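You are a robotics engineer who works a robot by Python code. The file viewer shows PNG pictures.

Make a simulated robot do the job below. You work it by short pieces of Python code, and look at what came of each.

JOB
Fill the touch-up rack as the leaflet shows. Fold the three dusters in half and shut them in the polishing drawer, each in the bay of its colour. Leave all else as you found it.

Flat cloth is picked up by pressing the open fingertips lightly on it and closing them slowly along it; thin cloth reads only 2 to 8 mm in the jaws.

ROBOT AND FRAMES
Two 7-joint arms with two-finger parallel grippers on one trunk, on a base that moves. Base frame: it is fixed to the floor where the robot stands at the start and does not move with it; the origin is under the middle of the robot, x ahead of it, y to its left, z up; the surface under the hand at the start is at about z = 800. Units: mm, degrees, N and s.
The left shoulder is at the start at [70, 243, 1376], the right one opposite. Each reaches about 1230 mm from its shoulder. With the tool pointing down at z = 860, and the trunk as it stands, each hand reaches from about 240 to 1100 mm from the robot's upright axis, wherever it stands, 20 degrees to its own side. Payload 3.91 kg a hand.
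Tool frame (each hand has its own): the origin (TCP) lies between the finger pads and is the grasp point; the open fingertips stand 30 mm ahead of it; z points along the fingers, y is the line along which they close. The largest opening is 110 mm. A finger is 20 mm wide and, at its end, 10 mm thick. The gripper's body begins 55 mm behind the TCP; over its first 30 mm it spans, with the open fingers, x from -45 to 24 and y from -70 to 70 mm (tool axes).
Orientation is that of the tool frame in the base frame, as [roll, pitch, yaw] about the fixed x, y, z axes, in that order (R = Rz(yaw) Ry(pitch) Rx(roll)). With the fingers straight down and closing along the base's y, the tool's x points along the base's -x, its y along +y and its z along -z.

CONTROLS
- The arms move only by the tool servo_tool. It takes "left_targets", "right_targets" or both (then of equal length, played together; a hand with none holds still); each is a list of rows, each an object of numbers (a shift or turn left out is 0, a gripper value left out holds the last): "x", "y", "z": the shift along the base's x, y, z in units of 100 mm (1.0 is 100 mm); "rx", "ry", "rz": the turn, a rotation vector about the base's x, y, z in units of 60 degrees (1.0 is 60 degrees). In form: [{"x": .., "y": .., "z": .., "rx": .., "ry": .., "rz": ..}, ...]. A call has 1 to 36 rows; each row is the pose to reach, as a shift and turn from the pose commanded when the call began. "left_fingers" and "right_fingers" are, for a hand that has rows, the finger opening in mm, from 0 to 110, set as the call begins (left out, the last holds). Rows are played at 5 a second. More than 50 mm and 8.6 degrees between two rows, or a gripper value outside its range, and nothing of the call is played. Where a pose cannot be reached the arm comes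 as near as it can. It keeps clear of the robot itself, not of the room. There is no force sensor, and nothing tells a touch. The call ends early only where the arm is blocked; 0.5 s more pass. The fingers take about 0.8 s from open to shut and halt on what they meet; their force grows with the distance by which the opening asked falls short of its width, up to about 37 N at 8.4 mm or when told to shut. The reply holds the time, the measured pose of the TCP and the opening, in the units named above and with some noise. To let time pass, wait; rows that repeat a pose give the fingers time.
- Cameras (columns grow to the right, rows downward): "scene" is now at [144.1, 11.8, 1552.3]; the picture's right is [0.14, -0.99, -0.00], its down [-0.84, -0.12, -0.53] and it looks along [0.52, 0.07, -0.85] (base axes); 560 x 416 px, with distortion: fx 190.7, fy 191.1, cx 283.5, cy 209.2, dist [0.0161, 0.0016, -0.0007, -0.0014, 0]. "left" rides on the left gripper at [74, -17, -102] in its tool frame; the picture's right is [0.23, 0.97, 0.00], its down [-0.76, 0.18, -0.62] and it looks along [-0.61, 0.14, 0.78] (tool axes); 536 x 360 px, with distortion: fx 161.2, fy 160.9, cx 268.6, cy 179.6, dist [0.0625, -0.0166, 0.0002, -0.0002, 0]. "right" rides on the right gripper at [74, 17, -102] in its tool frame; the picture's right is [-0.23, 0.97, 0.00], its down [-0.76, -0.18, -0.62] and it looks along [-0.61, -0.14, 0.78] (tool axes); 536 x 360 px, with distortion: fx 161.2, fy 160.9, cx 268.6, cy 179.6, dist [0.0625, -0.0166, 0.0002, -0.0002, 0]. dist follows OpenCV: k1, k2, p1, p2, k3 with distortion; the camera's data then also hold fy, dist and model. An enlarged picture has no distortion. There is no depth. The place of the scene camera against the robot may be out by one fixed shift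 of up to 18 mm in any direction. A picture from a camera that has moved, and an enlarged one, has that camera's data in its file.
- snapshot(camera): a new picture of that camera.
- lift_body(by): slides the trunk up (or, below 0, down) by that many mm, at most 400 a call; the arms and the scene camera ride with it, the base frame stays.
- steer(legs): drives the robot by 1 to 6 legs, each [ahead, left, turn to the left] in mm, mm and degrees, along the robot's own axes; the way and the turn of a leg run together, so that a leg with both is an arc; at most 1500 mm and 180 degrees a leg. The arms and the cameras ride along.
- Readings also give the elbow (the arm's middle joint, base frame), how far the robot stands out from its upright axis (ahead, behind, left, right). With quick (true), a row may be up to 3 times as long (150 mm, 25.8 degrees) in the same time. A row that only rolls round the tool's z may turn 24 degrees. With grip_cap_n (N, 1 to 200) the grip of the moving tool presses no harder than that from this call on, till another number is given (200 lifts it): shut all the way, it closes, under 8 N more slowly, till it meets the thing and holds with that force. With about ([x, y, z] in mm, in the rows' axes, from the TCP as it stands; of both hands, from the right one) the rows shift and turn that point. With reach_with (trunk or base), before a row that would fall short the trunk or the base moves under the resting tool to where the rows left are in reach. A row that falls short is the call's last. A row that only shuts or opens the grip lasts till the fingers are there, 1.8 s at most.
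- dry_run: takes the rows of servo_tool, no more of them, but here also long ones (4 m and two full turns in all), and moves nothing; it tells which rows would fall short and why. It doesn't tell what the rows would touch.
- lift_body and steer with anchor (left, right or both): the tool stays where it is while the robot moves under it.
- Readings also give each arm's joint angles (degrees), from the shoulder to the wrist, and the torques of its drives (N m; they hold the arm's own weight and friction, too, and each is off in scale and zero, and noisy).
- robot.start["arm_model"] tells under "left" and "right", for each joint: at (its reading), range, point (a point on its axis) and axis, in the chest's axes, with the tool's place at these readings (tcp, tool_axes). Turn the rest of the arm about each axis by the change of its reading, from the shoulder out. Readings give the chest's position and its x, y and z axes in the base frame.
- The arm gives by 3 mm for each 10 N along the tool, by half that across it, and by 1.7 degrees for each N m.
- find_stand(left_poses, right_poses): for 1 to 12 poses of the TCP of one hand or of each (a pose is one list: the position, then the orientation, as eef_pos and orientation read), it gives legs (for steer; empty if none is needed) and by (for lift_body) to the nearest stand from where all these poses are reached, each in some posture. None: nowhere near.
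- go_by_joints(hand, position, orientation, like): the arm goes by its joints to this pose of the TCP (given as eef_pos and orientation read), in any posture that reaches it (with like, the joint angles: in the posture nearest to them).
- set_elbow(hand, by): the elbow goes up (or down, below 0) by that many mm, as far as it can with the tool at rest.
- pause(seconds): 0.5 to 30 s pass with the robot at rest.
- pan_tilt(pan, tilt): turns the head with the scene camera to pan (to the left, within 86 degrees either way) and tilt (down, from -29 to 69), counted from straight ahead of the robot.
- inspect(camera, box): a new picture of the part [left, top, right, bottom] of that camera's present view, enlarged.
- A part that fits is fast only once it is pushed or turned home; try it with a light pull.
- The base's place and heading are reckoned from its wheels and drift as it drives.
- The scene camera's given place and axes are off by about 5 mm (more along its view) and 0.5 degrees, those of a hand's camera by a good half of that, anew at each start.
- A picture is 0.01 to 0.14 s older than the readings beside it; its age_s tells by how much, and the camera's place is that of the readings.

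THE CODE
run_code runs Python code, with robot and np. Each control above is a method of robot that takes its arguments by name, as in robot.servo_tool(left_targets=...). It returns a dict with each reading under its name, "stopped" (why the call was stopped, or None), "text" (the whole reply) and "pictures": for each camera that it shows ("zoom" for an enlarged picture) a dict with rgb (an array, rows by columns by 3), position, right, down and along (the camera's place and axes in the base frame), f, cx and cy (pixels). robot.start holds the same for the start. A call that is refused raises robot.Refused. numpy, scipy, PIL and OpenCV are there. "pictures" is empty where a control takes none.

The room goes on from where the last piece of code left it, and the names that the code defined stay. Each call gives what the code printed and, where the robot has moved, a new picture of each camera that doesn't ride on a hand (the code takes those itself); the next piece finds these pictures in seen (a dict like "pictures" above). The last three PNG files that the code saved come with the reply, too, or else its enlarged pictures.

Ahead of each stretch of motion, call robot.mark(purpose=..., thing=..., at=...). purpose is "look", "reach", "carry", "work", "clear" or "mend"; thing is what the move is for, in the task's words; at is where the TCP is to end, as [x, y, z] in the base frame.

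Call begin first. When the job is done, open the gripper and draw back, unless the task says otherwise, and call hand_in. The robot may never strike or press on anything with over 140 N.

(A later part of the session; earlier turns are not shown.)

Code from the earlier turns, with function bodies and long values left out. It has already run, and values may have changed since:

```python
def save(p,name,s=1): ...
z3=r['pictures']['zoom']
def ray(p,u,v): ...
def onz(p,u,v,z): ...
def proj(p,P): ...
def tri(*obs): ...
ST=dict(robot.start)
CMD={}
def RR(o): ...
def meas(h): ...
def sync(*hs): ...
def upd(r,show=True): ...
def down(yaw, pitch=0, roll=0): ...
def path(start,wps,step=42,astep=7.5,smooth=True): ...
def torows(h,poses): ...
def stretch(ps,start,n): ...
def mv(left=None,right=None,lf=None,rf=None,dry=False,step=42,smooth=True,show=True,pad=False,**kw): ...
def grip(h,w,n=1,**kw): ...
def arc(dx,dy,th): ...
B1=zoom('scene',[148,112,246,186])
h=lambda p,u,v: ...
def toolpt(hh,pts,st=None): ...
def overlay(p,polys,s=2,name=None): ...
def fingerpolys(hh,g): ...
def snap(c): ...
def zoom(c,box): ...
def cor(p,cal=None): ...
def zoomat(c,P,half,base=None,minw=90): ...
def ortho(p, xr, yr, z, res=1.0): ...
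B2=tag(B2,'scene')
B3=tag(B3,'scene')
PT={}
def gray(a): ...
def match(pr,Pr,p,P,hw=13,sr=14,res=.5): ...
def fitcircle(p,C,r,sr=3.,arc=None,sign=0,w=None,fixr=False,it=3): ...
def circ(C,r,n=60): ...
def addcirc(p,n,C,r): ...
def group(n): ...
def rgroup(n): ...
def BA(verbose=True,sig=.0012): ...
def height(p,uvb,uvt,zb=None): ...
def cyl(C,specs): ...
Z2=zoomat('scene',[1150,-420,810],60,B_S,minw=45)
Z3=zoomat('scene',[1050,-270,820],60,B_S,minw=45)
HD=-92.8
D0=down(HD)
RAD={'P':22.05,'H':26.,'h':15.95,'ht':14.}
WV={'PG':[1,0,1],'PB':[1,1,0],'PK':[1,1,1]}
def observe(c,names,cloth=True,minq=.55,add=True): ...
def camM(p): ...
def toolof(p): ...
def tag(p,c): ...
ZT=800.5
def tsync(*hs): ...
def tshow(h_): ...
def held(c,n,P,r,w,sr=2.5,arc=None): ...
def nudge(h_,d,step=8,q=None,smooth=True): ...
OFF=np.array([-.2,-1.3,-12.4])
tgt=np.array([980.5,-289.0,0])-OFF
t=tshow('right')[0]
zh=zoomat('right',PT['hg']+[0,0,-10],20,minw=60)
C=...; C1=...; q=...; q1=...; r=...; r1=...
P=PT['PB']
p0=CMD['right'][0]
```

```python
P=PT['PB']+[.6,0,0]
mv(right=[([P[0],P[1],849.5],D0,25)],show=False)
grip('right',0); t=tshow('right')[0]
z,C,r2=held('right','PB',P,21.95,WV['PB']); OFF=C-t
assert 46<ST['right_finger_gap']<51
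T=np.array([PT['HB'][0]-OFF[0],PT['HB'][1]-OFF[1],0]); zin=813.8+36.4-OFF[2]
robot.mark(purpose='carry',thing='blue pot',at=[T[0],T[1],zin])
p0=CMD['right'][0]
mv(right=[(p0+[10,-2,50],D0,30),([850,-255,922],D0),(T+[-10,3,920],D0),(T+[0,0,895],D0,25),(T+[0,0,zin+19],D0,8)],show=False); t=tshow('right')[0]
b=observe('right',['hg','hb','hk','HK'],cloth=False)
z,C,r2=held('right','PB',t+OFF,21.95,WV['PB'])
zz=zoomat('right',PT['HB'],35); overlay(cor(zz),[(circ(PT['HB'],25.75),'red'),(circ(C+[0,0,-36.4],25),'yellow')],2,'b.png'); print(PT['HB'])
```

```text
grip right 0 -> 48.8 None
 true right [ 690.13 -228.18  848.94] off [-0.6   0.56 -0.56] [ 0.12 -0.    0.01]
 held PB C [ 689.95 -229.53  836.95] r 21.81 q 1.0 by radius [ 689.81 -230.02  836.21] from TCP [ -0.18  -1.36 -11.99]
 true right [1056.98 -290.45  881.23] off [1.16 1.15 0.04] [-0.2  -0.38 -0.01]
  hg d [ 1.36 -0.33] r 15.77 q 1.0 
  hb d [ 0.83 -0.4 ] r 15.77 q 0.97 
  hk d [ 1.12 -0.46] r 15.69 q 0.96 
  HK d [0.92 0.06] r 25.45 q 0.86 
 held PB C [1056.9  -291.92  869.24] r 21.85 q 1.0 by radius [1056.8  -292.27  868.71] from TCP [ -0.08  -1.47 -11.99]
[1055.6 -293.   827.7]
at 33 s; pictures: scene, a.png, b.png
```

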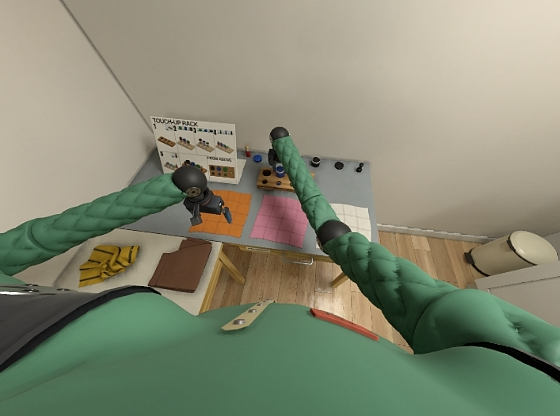

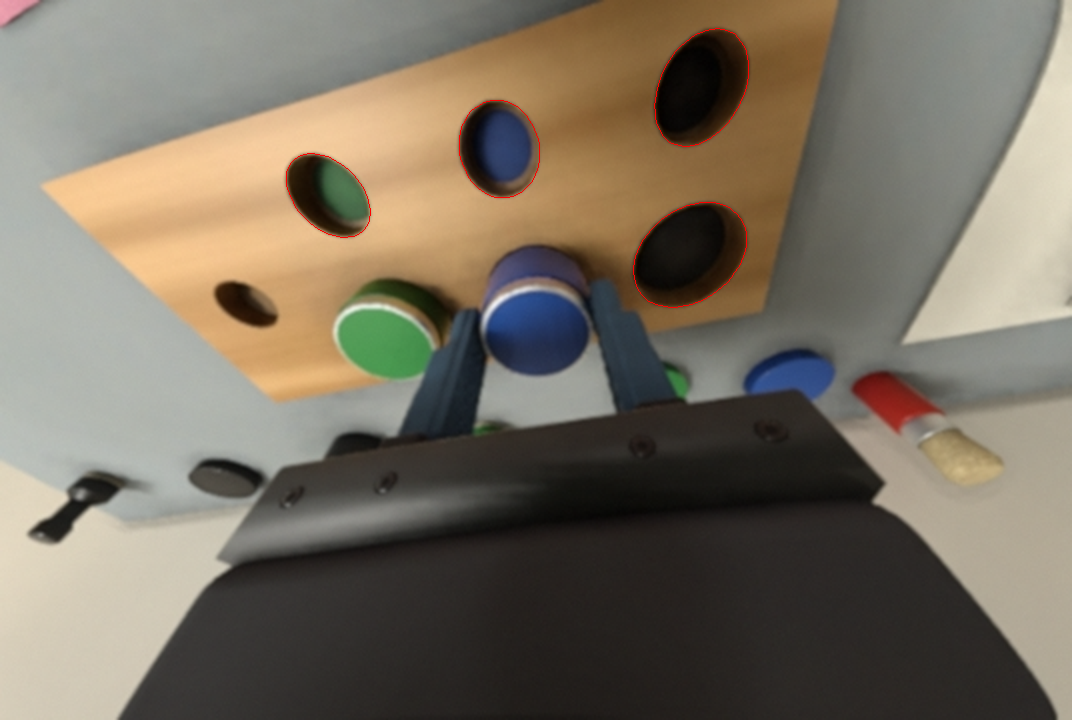

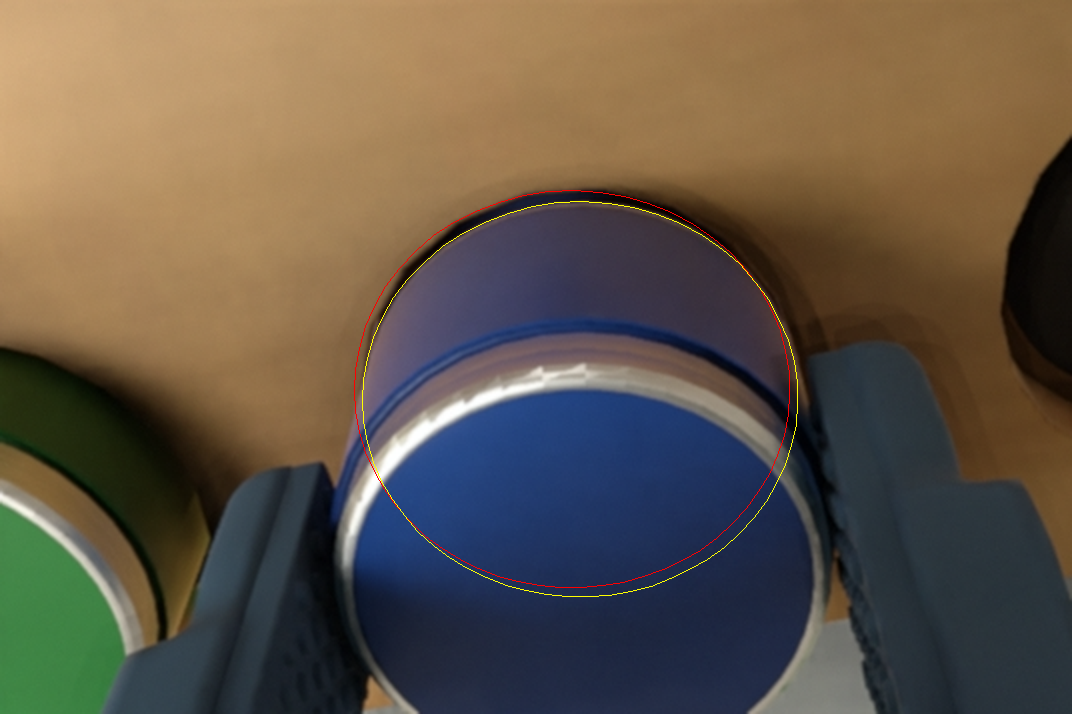

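```python
p0=CMD['right'][0]
mv(right=[(p0+[.5,0,-3],D0),([p0[0]+.5,p0[1],zin-1.5],D0,5)],smooth=False,show=False); t=tshow('right')[0]; print(zin)
z,C,r2=held('right','PB',t+OFF,21.95,WV['PB']); b=observe('right',['hg','hb','hk','HK'],cloth=False,add=False)
ZN=zoom('right',[380,150,530,260]); save(ZN,'b.png',2)
```

```text
true right [1056.79 -291.1   862.99] off [0.47 0.5  2.3 ] [-0.31 -0.29 -0.11]
862.1937047553299
 held PB C [1056.68 -292.64  851.  ] r 21.85 q 1.0 by radius [1056.58 -292.99  850.47] from TCP [ -0.11  -1.54 -11.99]
  hg d [ 1.31 -0.54] r 15.68 q 1.0 
  hb d [ 0.35 -0.68] r 15.68 q 0.97 
  hk d [ 0.27 -0.85] r 15.61 q 0.95 
  HK d [-0.07  0.04] r 25.26 q 0.88
at 34 s; pictures: scene, a.png, b.png
```

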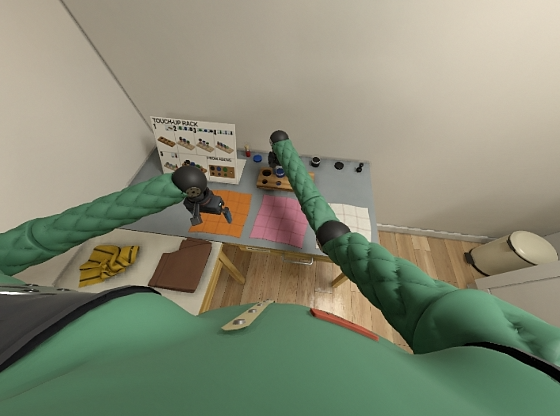

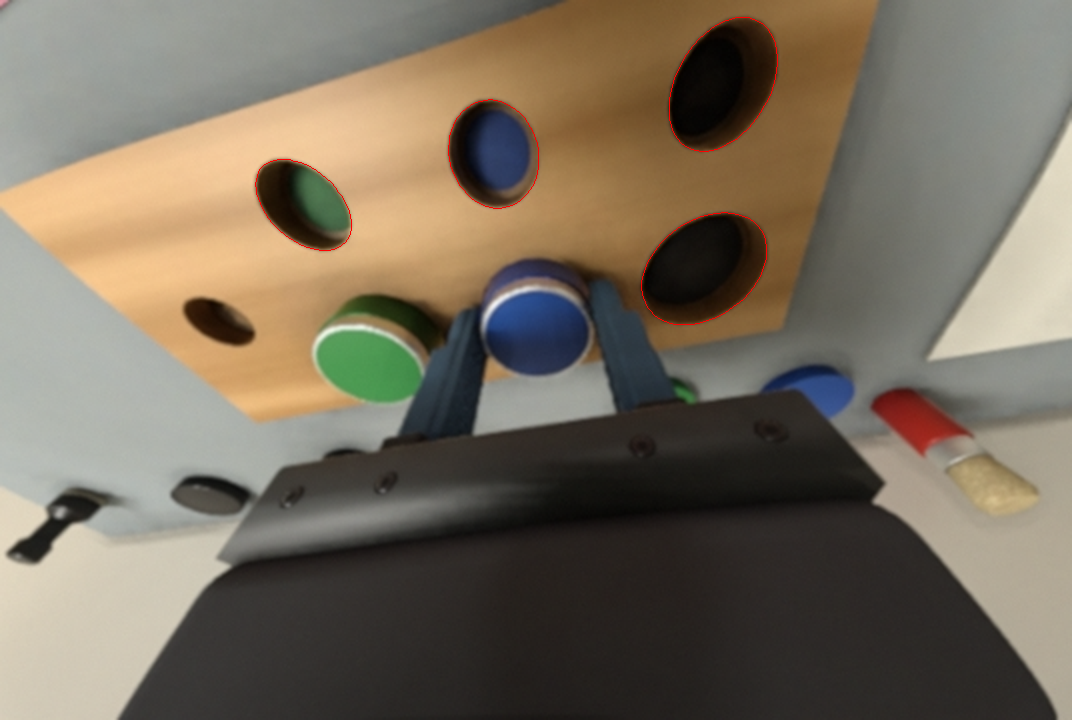

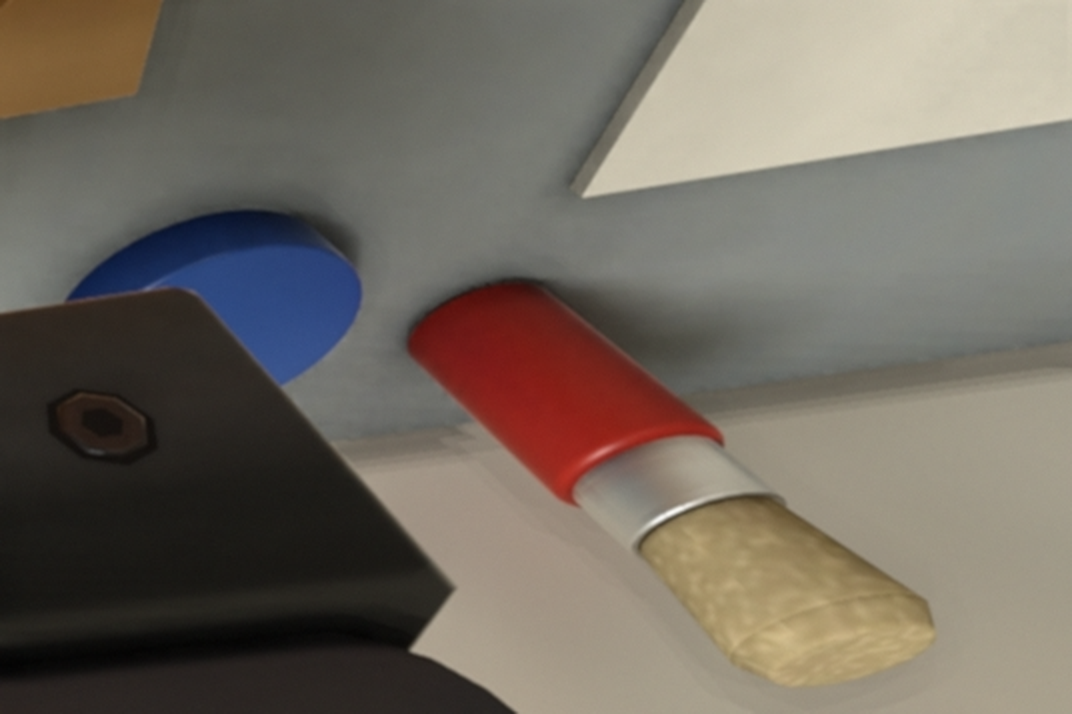

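```python
D15=down(HD,15)
def tcp_for(G,q,d): return np.array(G,float)-q.apply([0,0,d])
P=PT['PK']; G=tcp_for([P[0],P[1],826],D15,25); print(G)
print('wall',onz(cor(ZN),700/2,392/2,ZT),onz(cor(ZN),1060/2,343/2,ZT),onz(cor(B2),560/2,208/2,ZT),onz(cor(B3),915/2,263/2,ZT))
p0=CMD['right'][0]
w=[(p0+[0,0,50],D0,30),(G+[25,25,68],D15),(G+[0,0,36],D15,25)]
mv(right=w+[(G,D15)],dry=True)
robot.mark(purpose='clear',thing='blue pot',at=list(p0+[0,0,50]))
grip('right',66)
robot.mark(purpose='reach',thing='black pot',at=list(G))
mv(right=w); tshow('right')
b=observe('right',['PK','ht','hg'],cloth=False)
```

```text
[ 860.8 -406.8  850.1]
wall [1323.7 -486.4  800.5] [1392.6 -490.3  800.5] [1054.8 -479.2  800.5] [ 541.6 -452.7  800.5]
12 rows: every row is in reach
grip right 66 -> 65.7 None
t 37.4 stopped None
  left [1262.1, 98.3, 1022.3] [-179.9, -0.2, 87.3] gap 110.1 elbow [1667.6, 391.2, 1202.5] err [ 0.8 -0.3 -0.2]
  right [861.3, -406.9, 887.4] [179.8, 15.3, 87.3] gap 65.7 elbow [717.5, 131.3, 1053.0] err [ 0.5 -0.1  1.3]
 true right [ 862.36 -407.81  887.48] off [ 1.58 -0.96  1.34] [-0.22 -0.16  0.11]
  PK d [ 1.06 -0.28] r 21.88 q 1.0
at 37 s; pictures: scene, a.png
```

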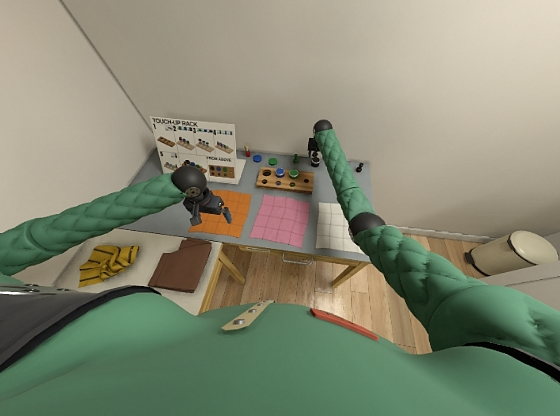

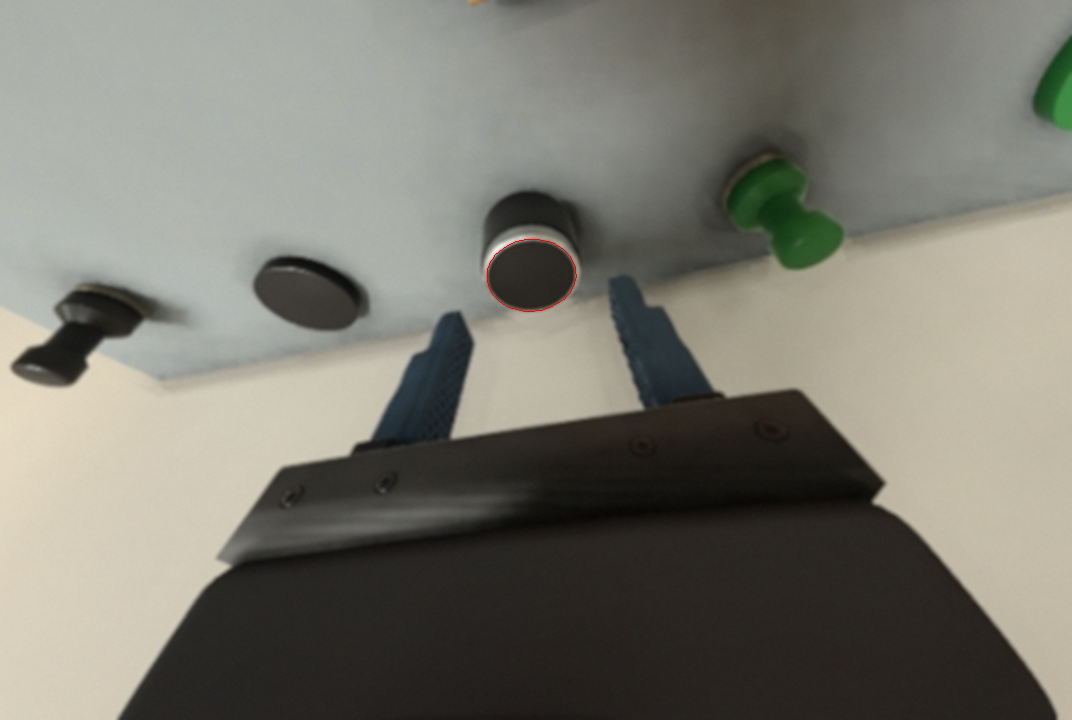

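```python
E_lid=zoomat('right',[722,-410,808],30,minw=60); E_dg=zoomat('right',[976,-425,835],45,minw=60); E_dk=zoomat('right',[608,-387,835],45,minw=60)
G=G+[.7,0,0]
mv(right=[(G,D15,25)],show=False)
grip('right',0); t=tshow('right')[0]
z,C,r2=held('right','PK',P,21.95,WV['PK']); OFF=C-t
assert 46<ST['right_finger_gap']<51
T=np.array([PT['HK'][0]+.6-OFF[0],PT['HK'][1]-OFF[1],0]); zin=850.7-OFF[2]
robot.mark(purpose='carry',thing='black pot',at=[T[0],T[1],zin])
p0=CMD['right'][0]
mv(right=[(p0+[2,10,50],D15,30),([910,-350,924],D15),(T+[-10,-2,922],D15),(T+[0,0,897],D15,25),(T+[0,0,zin+19],D15,8)],show=False); t=tshow('right')[0]
b=observe('right',['hg','hb','hk'],cloth=False)
z,C,r2=held('right','PK',t+OFF,21.95,WV['PK'])
zz=zoomat('right',PT['HK'],35); overlay(cor(zz),[(circ(PT['HK'],25.75),'red'),(circ(C+[0,0,-36.4],25),'yellow')],2,'b.png'); print(PT['HK'])
```

```text
grip right 0 -> 48.9 None
 true right [ 863.08 -404.92  851.58] off [1.6  1.93 1.43] [0.   0.04 0.17]
 held PK C [ 862.37 -412.43  836.87] r 22.05 q 0.93 by radius [ 862.47 -411.98  837.28] from TCP [ -0.71  -7.52 -14.71]
 true right [1133.37 -288.42  885.21] off [1.6  0.64 0.81] [-0.08  0.02  0.15]
  hg d [ 1.31 -1.47] r 15.71 q 0.99 
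  hb d [ 0.57 -1.48] r 15.75 q 1.0 
  hk d [ 0.62 -1.48] r 15.76 q 0.98 
 held PK C [1132.63 -296.09  870.51] r 22.03 q 1.0 by radius [1132.71 -295.7   870.85] from TCP [ -0.74  -7.67 -14.71]
[1130.5 -296.6  828. ]
at 43 s; pictures: scene, a.png, b.png
```

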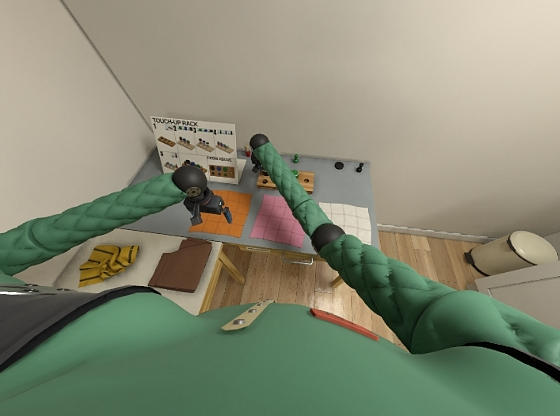

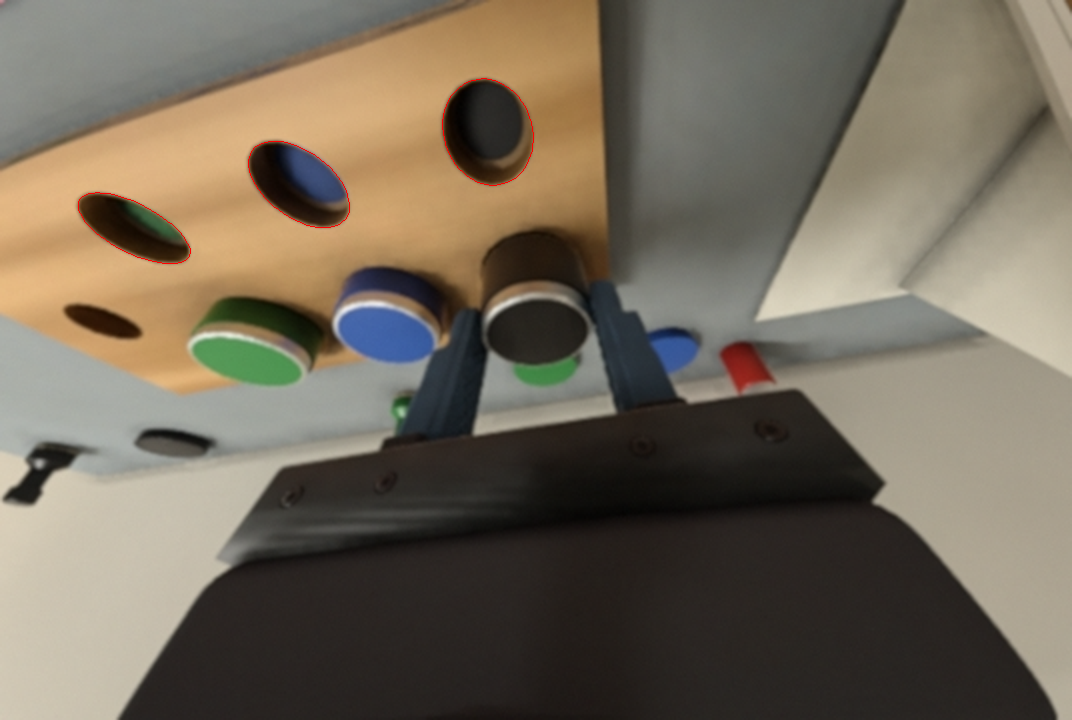

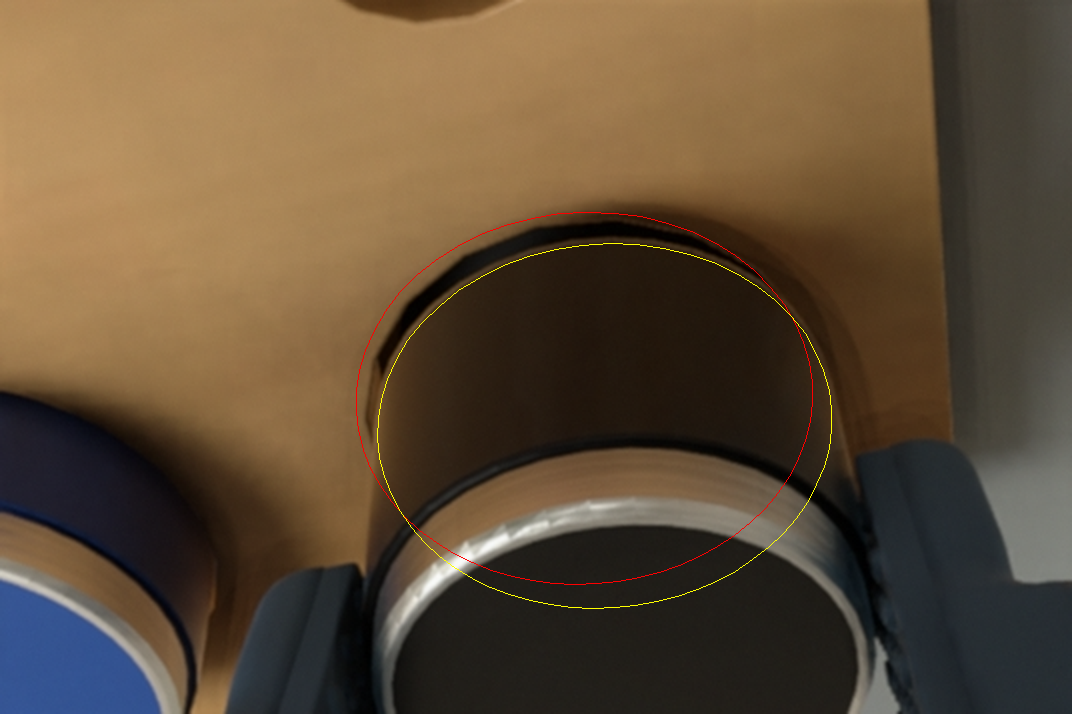

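```python
nudge('right',[-1.2,-1.9,-3],smooth=False); t=tshow('right')[0]
b=observe('right',['hb','hk'],cloth=False,add=False)
z,C,r2=held('right','PK',t+OFF,21.95,WV['PK'])
zz=zoomat('right',PT['HK'],35,minw=60); overlay(cor(zz),[(circ(PT['HK'],25.75),'red'),(circ(C+[0,0,-36.4],25),'yellow')],2,'a.png')
```

```text
true right [1131.56 -289.71  882.  ] off [0.99 1.25 0.59] [-0.03 -0.04  0.04]
  hb d [ 1.01 -1.16] r 15.75 q 1.0 
  hk d [ 1.08 -1.32] r 15.77 q 0.99 
 held PK C [1130.84 -297.35  867.29] r 22.02 q 1.0 by radius [1130.91 -297.04  867.57] from TCP [ -0.73  -7.64 -14.71]
at 44 s; pictures: scene, a.png
```

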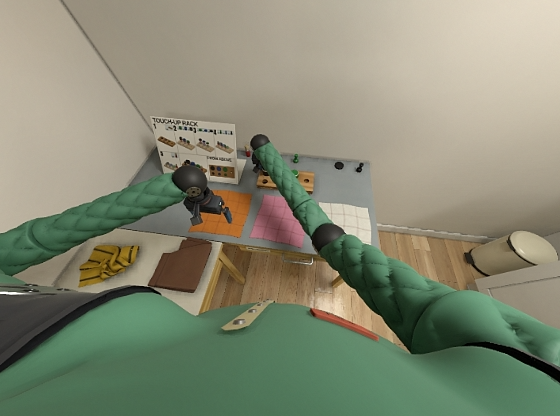

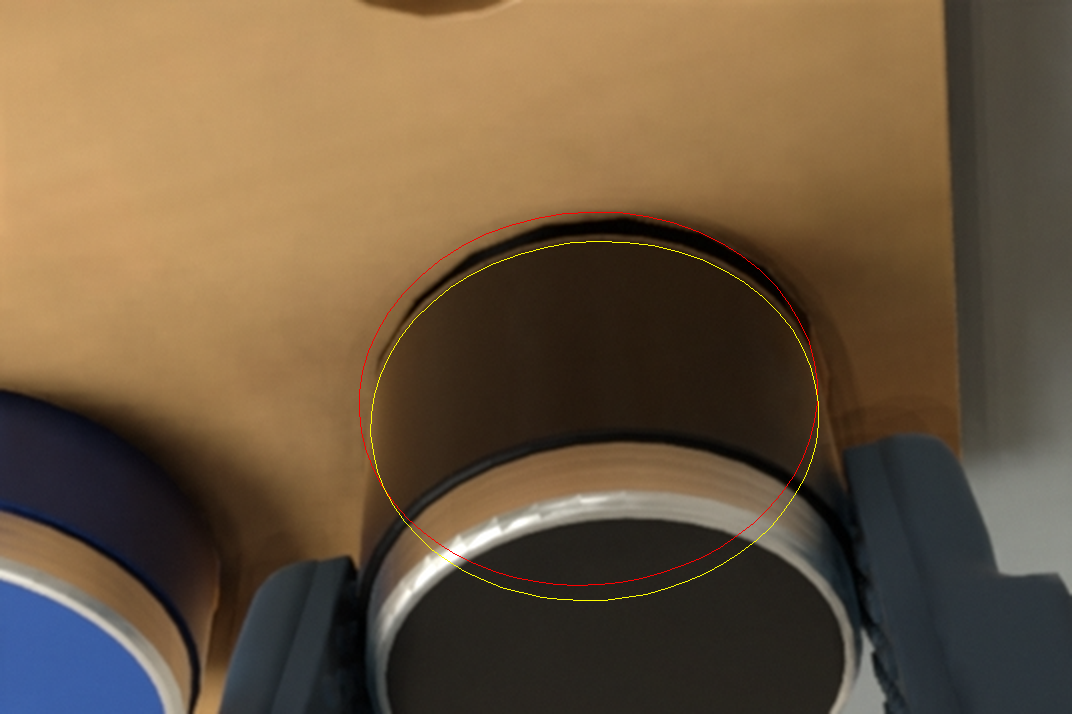

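```python
p0=CMD['right'][0]
mv(right=[(p0+[.4,-.6,-1.5],D15),([p0[0]+.4,p0[1]-.6,zin-1.8],D15,5)],smooth=False,show=False); t=tshow('right')[0]; print(zin)
z,C,r2=held('right','PK',t+OFF,21.95,WV['PK']); b=observe('right',['hg','hb','hk'],cloth=False,add=False)
E_leaf=b
save(E_lid,'b.png',2); save(E_dg,'c.png',2)
```

```text
true right [1132.86 -290.66  865.71] off [1.89 0.9  2.1 ] [-0.21 -0.01  0.06]
865.4055138326065
 held PK C [1132.12 -298.39  851.  ] r 22.06 q 1.0 by radius [1132.24 -297.87  851.46] from TCP [ -0.74  -7.72 -14.71]
  hg d [ 2.13 -0.66] r 15.68 q 1.0 
  hb d [ 1.27 -0.76] r 15.75 q 1.0 
  hk d [ 1.33 -0.94] r 15.77 q 0.97
at 45 s; pictures: scene, a.png, b.png, c.png
```

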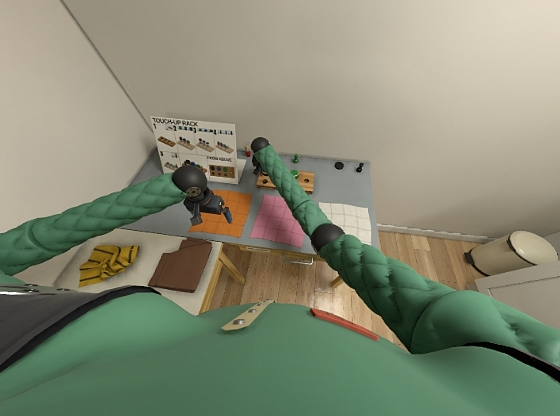

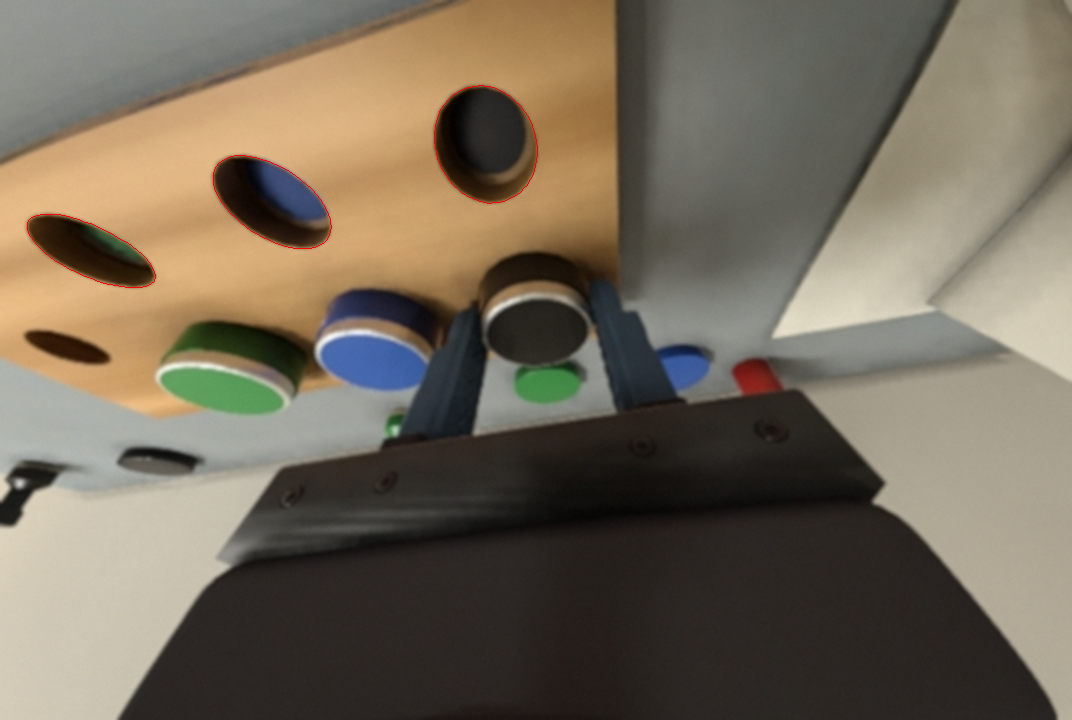

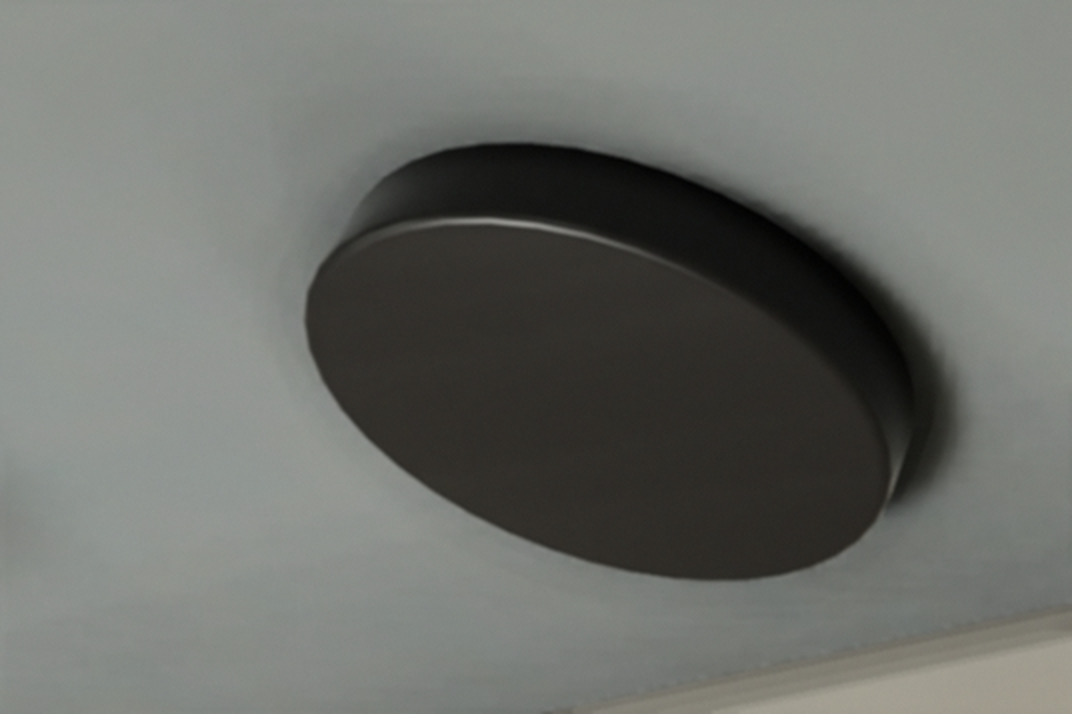

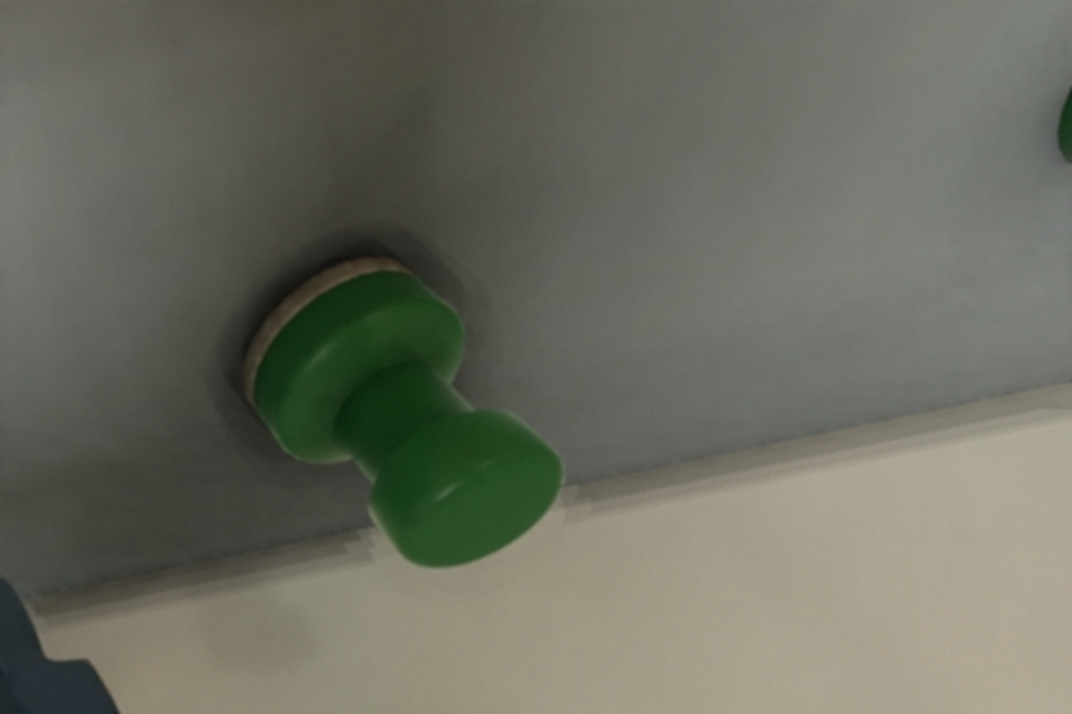

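```python
Z2=tag(Z2,'scene'); B1=tag(B1,'scene')
zl=zoomat('right',[1111,-409,812],30,minw=60)
res={}
for n,p,C0,w,arc_ in (('LG',Z2,onz(cor(Z2),707/2,464/2,812.5),None,[(170,370)]),('LB',Z2,onz(cor(Z2),333/2,388/2,812.5),None,[(170,370)]),('LK',B3,onz(cor(B3),543/2,287/2,812.5),None,[(170,370)]),('LK',E_lid,onz(cor(E_lid),597/2,398/2,812.5),None,[(130,300)]),('LG',zl,[1111,-409,812.5],None,[(170,370)])):
    C,r,q=fitcircle(p,C0,25,sr=3,w=w,arc=arc_); print(n,p['cam'],C,round(r,2),round(q,2)); res.setdefault(n,[]).append((cor(p),*proj(cor(p),C)))
for n in('LK','LG'): print(n,tri(*res[n]))
C,r,q=fitcircle(E_lid,[722,-410,ZT],25,sr=3,arc=[(-30,120)]); print('bottom',C,r,q)
C,r,q=fitcircle(Z2,[1111,-409,ZT],25,sr=3,arc=[(20,160)]); print('bottom',C,r,q)
# leaflet corners (start view + present view)
print('leaflet foot near right',onz(cor(B1),1008/2,808/2,ZT+2),'base back right',onz(cor(B1),1103/2,532/2,ZT+3))
F=onz(cor(B1),1008/2,808/2,ZT+2); o,d=ray(cor(B1),975/2,140/2); n_=np.array([np.cos(np.radians(-2.8)),np.sin(np.radians(-2.8)),0]); print('leaflet top right',o+d*((F-o)@n_)/(d@n_))
z3['cam']='scene'; print('from start view: top right',[ (lambda o,d:o+d*(1305-o[0])/d[0])(*ray(z3,383,175))], onz(z3,178,376,800))
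```

```text
LG scene [1110.8 -405.2  812.5] 25.81 0.9
LB scene [1205.4 -422.6  812.5] 25.84 0.94
LK scene [ 722.8 -409.3  812.5] 25.75 0.9
LK right [ 727.3 -409.2  812.5] 25.23 1.0
LG right [1113.8 -402.5  812.5] 25.32 0.94
LK (array([ 721.8, -412.9,  808. ]), [0.8, 0.8])
LG (array([1111.9, -411.3,  806.8]), [0.2, 0.2])
bottom [ 725.1 -410.9  800.5] 26.06727450225825 0.88
bottom [1111.  -406.   800.5] 25.82250505500382 0.9361702127659575
leaflet foot near right [1281.2 -219.7  802.5] base back right [1271.3 -409.6  803.5]
leaflet top right [1273.9 -369.2 1063.3]
from start view: top right [array([1305. , -377.5, 1063.8])] [1313.9 -225.1  800. ]
at 45 s; pictures: 211_zoom.png
```

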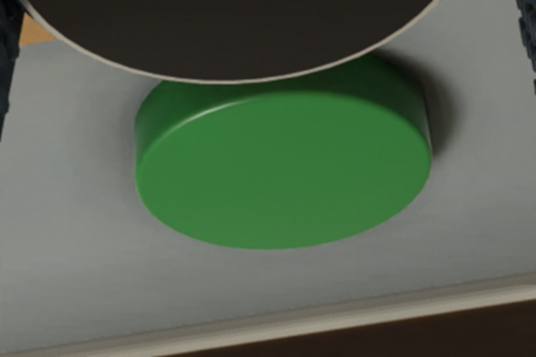

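```python
BA(False)
PT['LG']=np.array([1112,-408,811.]);PT['LB']=np.array([1206,-425,811.]);PT['LK']=np.array([724,-411,811.]); RAD['L']=25.75
tsync('left')
D8=down(HD,8)
GL=tcp_for([1112,-408,806],D8,26); GK=tcp_for([724,-411,806],D8,26); print(GL,GK)
p0=CMD['right'][0]
wr=[(p0+[0,0,50],D15,30),(GK+[40,30,85],D8),(GK+[0,0,40],D8,25)]
wl=[([1190,-60,990],D0),(GL+[5,40,95],D8),(GL+[0,0,36],D8,25)]
mv(left=wl+[(GL,D8)],right=wr+[(GK,D8)],dry=True)
robot.mark(purpose='clear',thing='black pot',at=list(p0+[0,0,50]))
grip('right',66)
robot.mark(purpose='reach',thing='green lid',at=list(GL))
mv(left=wl,right=wr,lf=68); tshow('left'); tshow('right')
b=snap('left'); save(b,'a.png',2); save(snap('right'),'b.png',2)
```

```text
true left [1264.09   97.82 1021.41] [-179.99   -0.07   87.3 ] off [ 2.79 -0.78 -1.09] [-0.13  0.02 -0.  ]
[1112.2 -404.4  831.7] [ 724.2 -407.4  831.7]
19 rows: every row is in reach
grip right 66 -> 65.8 None
t 50.6 stopped None
  left [1108.4, -405.4, 867.9] [179.9, 7.8, 86.9] gap 68.4 elbow [1329.6, 81.3, 1106.9] err [-3.8 -1.   0.2]
  right [725.9, -405.0, 871.8] [180.0, 8.3, 87.4] gap 65.8 elbow [636.9, 126.4, 1063.5] err [1.7 2.4 0.1]
 true left [1108.99 -405.33  866.25] off [-3.19 -0.94 -1.5 ] [ 0.15 -0.1  -0.06]
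 true right [ 726.24 -405.48  872.74] off [2.06 1.9  0.99] [-0.27 -0.06  0.13]
at 51 s; pictures: scene, a.png, b.png
```

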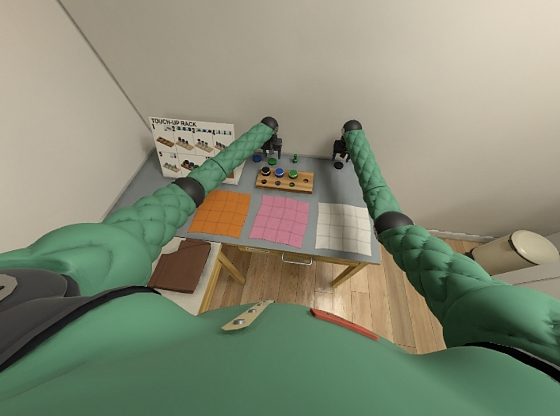

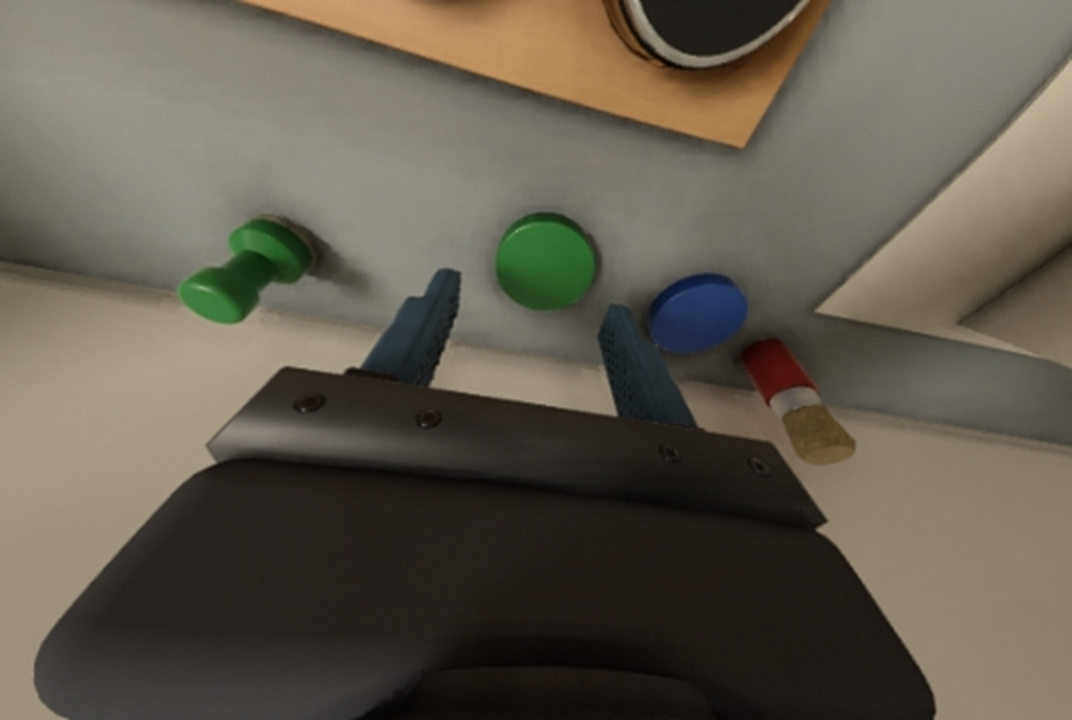

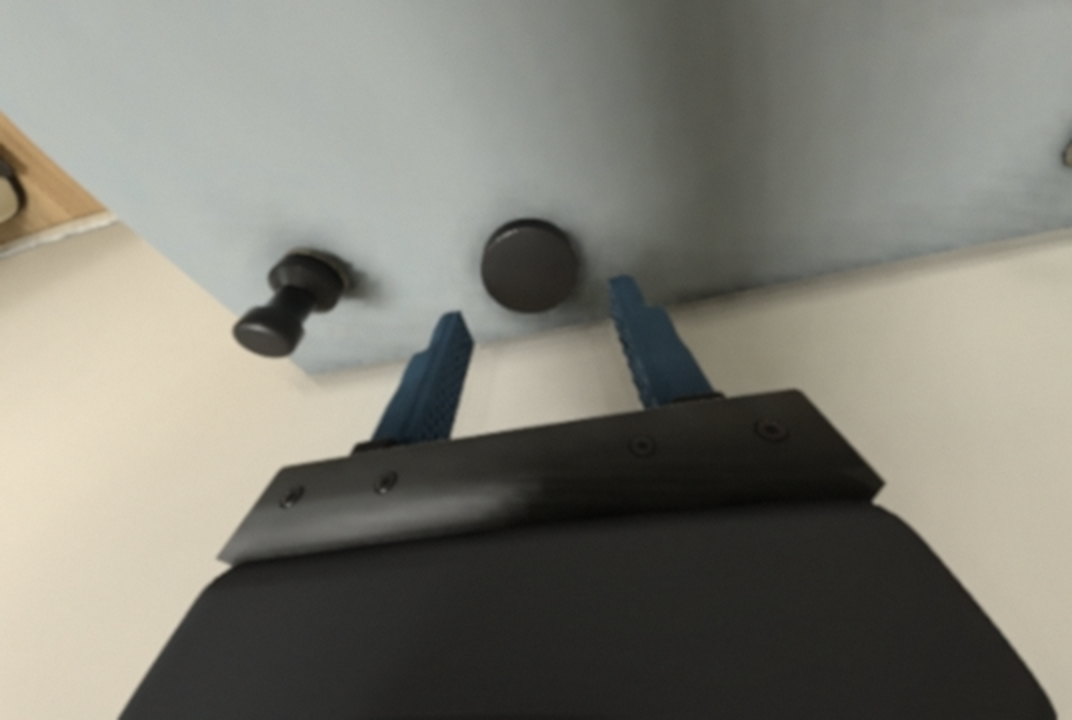

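```python
CMD['left']=(CMD['left'][0]+[-3,-.7,-1.2],CMD['left'][1])
def fararc(p,C,half=100):
    d=np.array(C)[:2]-cor(p)['position'][:2]; a=np.degrees(np.arctan2(d[1],d[0])); return [(a-half,a+half)]
def neararc(p,C,half=70):
    d=np.array(C)[:2]-cor(p)['position'][:2]; a=np.degrees(np.arctan2(d[1],d[0]))+180; return [(a-half,a+half)]
def lidfit(c,P,name=None,bottom=True,p=None):
    p=p or zoomat(c,P,32,minw=60)
    C,r,q=fitcircle(p,P,25.75,sr=3,arc=fararc(p,P,95)); o=cor(p)['position']
    with np.printoptions(precision=2): print(' lid top',C,round(r,2),round(q,2),'by radius',o+(C-o)*25.75/r)
    pol=[(circ(C,r),'red')]
    if bottom:
        C2,r2,q2=fitcircle(p,C-[0,0,10.5],r,sr=2,arc=neararc(p,P,60),fixr=True); pol.append((circ(C2,r2),'yellow'))
        with np.printoptions(precision=2): print(' lid bottom',C2,round(q2,2))
    if name: overlay(cor(p),pol,2,name)
    return p,C,r
p,C,r=lidfit('left',PT['LG'],'a.png'); print(tri((cor(p),*proj(cor(p),C)),*res['LG'])); CLG=C
p,C,r=lidfit('left',PT['LB']); print(tri((cor(p),*proj(cor(p),C)),*res['LB'])); CLB=C
p,C,r=lidfit('right',PT['LK'],'b.png'); print(tri((cor(p),*proj(cor(p),C)),*res['LK'])); CLK=C
F_dg=zoomat('left',[976,-425,835],45,minw=60); F_br=zoomat('left',[1267,-452,845],50,minw=60); F_dk=zoomat('right',[608,-387,835],45,minw=60)
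F_S=zoom('scene',[148,112,268,200]); save(F_S,'c.png',2)
```

```text
lid top [1112.81 -405.23  811.  ] 25.67 1.0 by radius [1112.86 -405.51  810.53]
 lid bottom [1112.67 -405.39  800.5 ] 0.95
(array([1112.4, -406.8,  809.8]), [1.0, 1.4, 0.6])
 lid top [1206.33 -422.22  811.  ] 25.55 0.94 by radius [1207.16 -423.03  809.86]
 lid bottom [1206.26 -421.89  800.5 ] 1.0
(array([1204.7, -420.7,  813.8]), [0.4, 0.4])
 lid top [ 723.78 -408.97  811.  ] 25.98 0.98 by radius [ 723.99 -408.17  812.33]
 lid bottom [ 723.46 -409.63  800.5 ] 0.88
(array([ 722.9, -411.3,  809. ]), [1.1, 1.4, 0.6])
at 51 s; pictures: a.png, b.png, c.png
```

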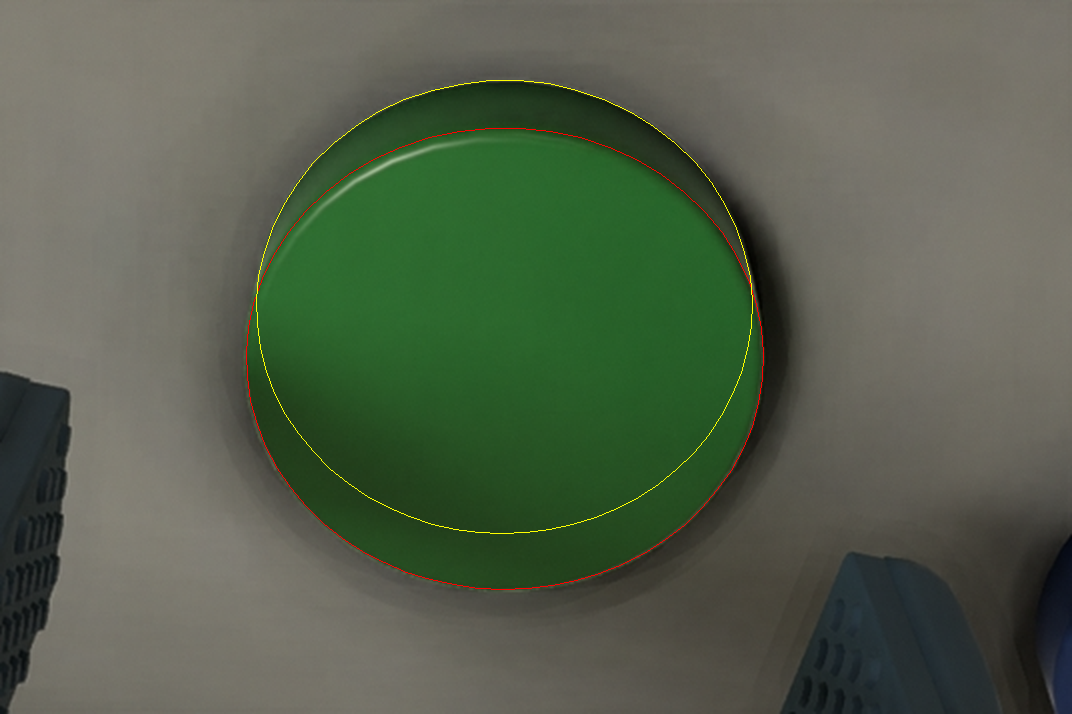

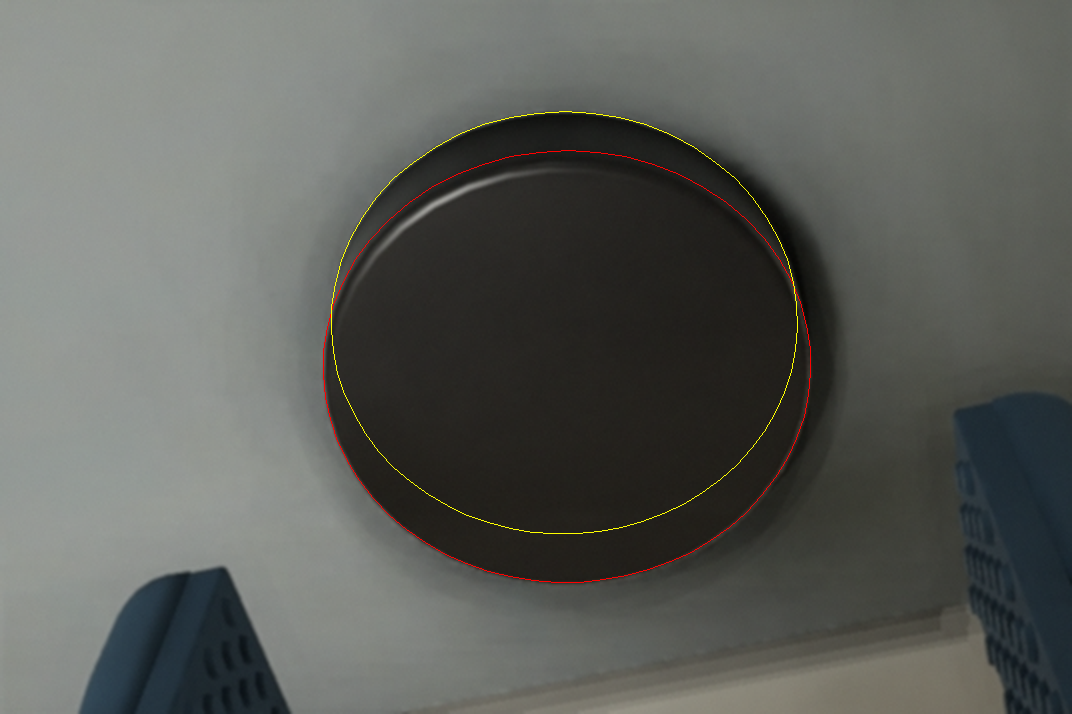

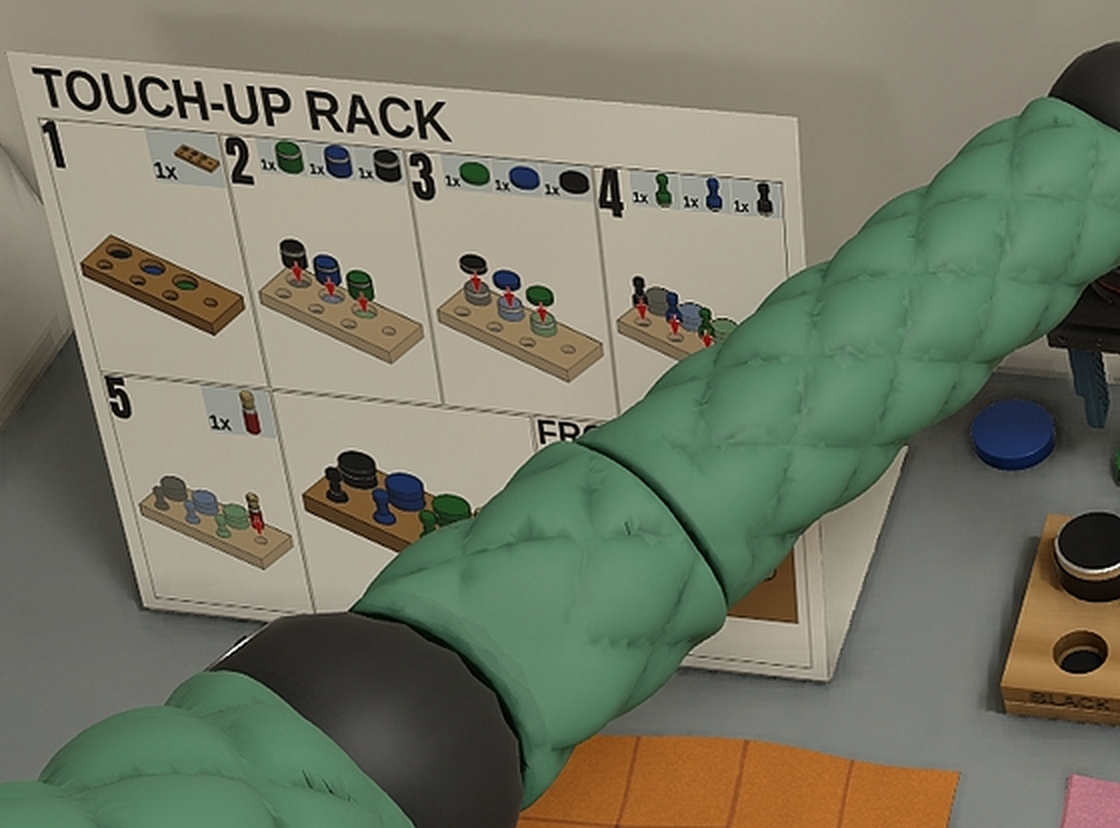

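```python
GL=tcp_for([CLG[0],CLG[1],807],D8,26)
mv(left=[(GL+[0,0,8],D8,25),(GL,D8,8)],show=False); tshow('left')
grip('left',0); t=tshow('left')[0]
p,C,r=lidfit('left',CLG,'b.png'); OFF=C-t; print(OFF)
assert 47<ST['left_finger_gap']<54
PT['PG2']=np.array([981.8,-289.2,850.5]);PT['PB2']=np.array([1056.8,-293,850.5]);PT['PK2']=np.array([1132,-297.5,850.5])
T=np.array([PT['PG2'][0]-OFF[0],PT['PG2'][1]-OFF[1],0]); zrim=850.5+10.5-OFF[2]   # TCP height with the lid's lower rim level with the pot's top
robot.mark(purpose='carry',thing='green lid',at=[T[0],T[1],zrim-8])
p0=CMD['left'][0]
mv(left=[(p0+[-5,5,55],D8,30),([1040,-345,915],D8),(T+[5,-4,912],D8),(T+[0,0,zrim+16],D8,12)],show=False); t=tshow('left')[0]
b=observe('left',['hg','hb','ht','PB2','PK2'],cloth=False,add=False)
p,C,r=lidfit('left',t+OFF,'b.png')
```

```text
true left [1113.6  -401.61  835.53] off [0.61 0.   2.78] [ 0.11 -0.19 -0.14]
grip left 0 -> 50.9 None
 true left [1113.36 -400.81  834.84] off [0.37 0.8  2.09] [ 0.35 -0.1  -0.08]
 lid top [1113.   -405.19  811.  ] 25.86 0.94 by radius [1112.95 -404.79  811.51]
 lid bottom [1113.1  -404.98  800.5 ] 0.88
[ -0.4  -4.4 -23.8]
 true left [ 981.76 -283.96  903.37] off [-0.4   0.85  2.54] [ 0.27 -0.14 -0.18]
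  hg d [-0.74 -0.1 ] r 15.78 q 1.0 
  hb d [-0.94  0.43] r 15.77 q 1.0 
  ht d [-0.41 -0.38] r 13.81 q 1.0 
  PB2 d [ 0.73 -0.23] r 22.25 q 1.0 
  PK2 d [1.33 0.37] r 22.25 q 1.0 
 lid top [ 981.47 -288.42  879.54] 25.9 0.89 by radius [ 981.41 -287.88  880.22]
 lid bottom [ 981.49 -288.24  869.04] 0.88
at 56 s; pictures: scene, a.png, b.png
```

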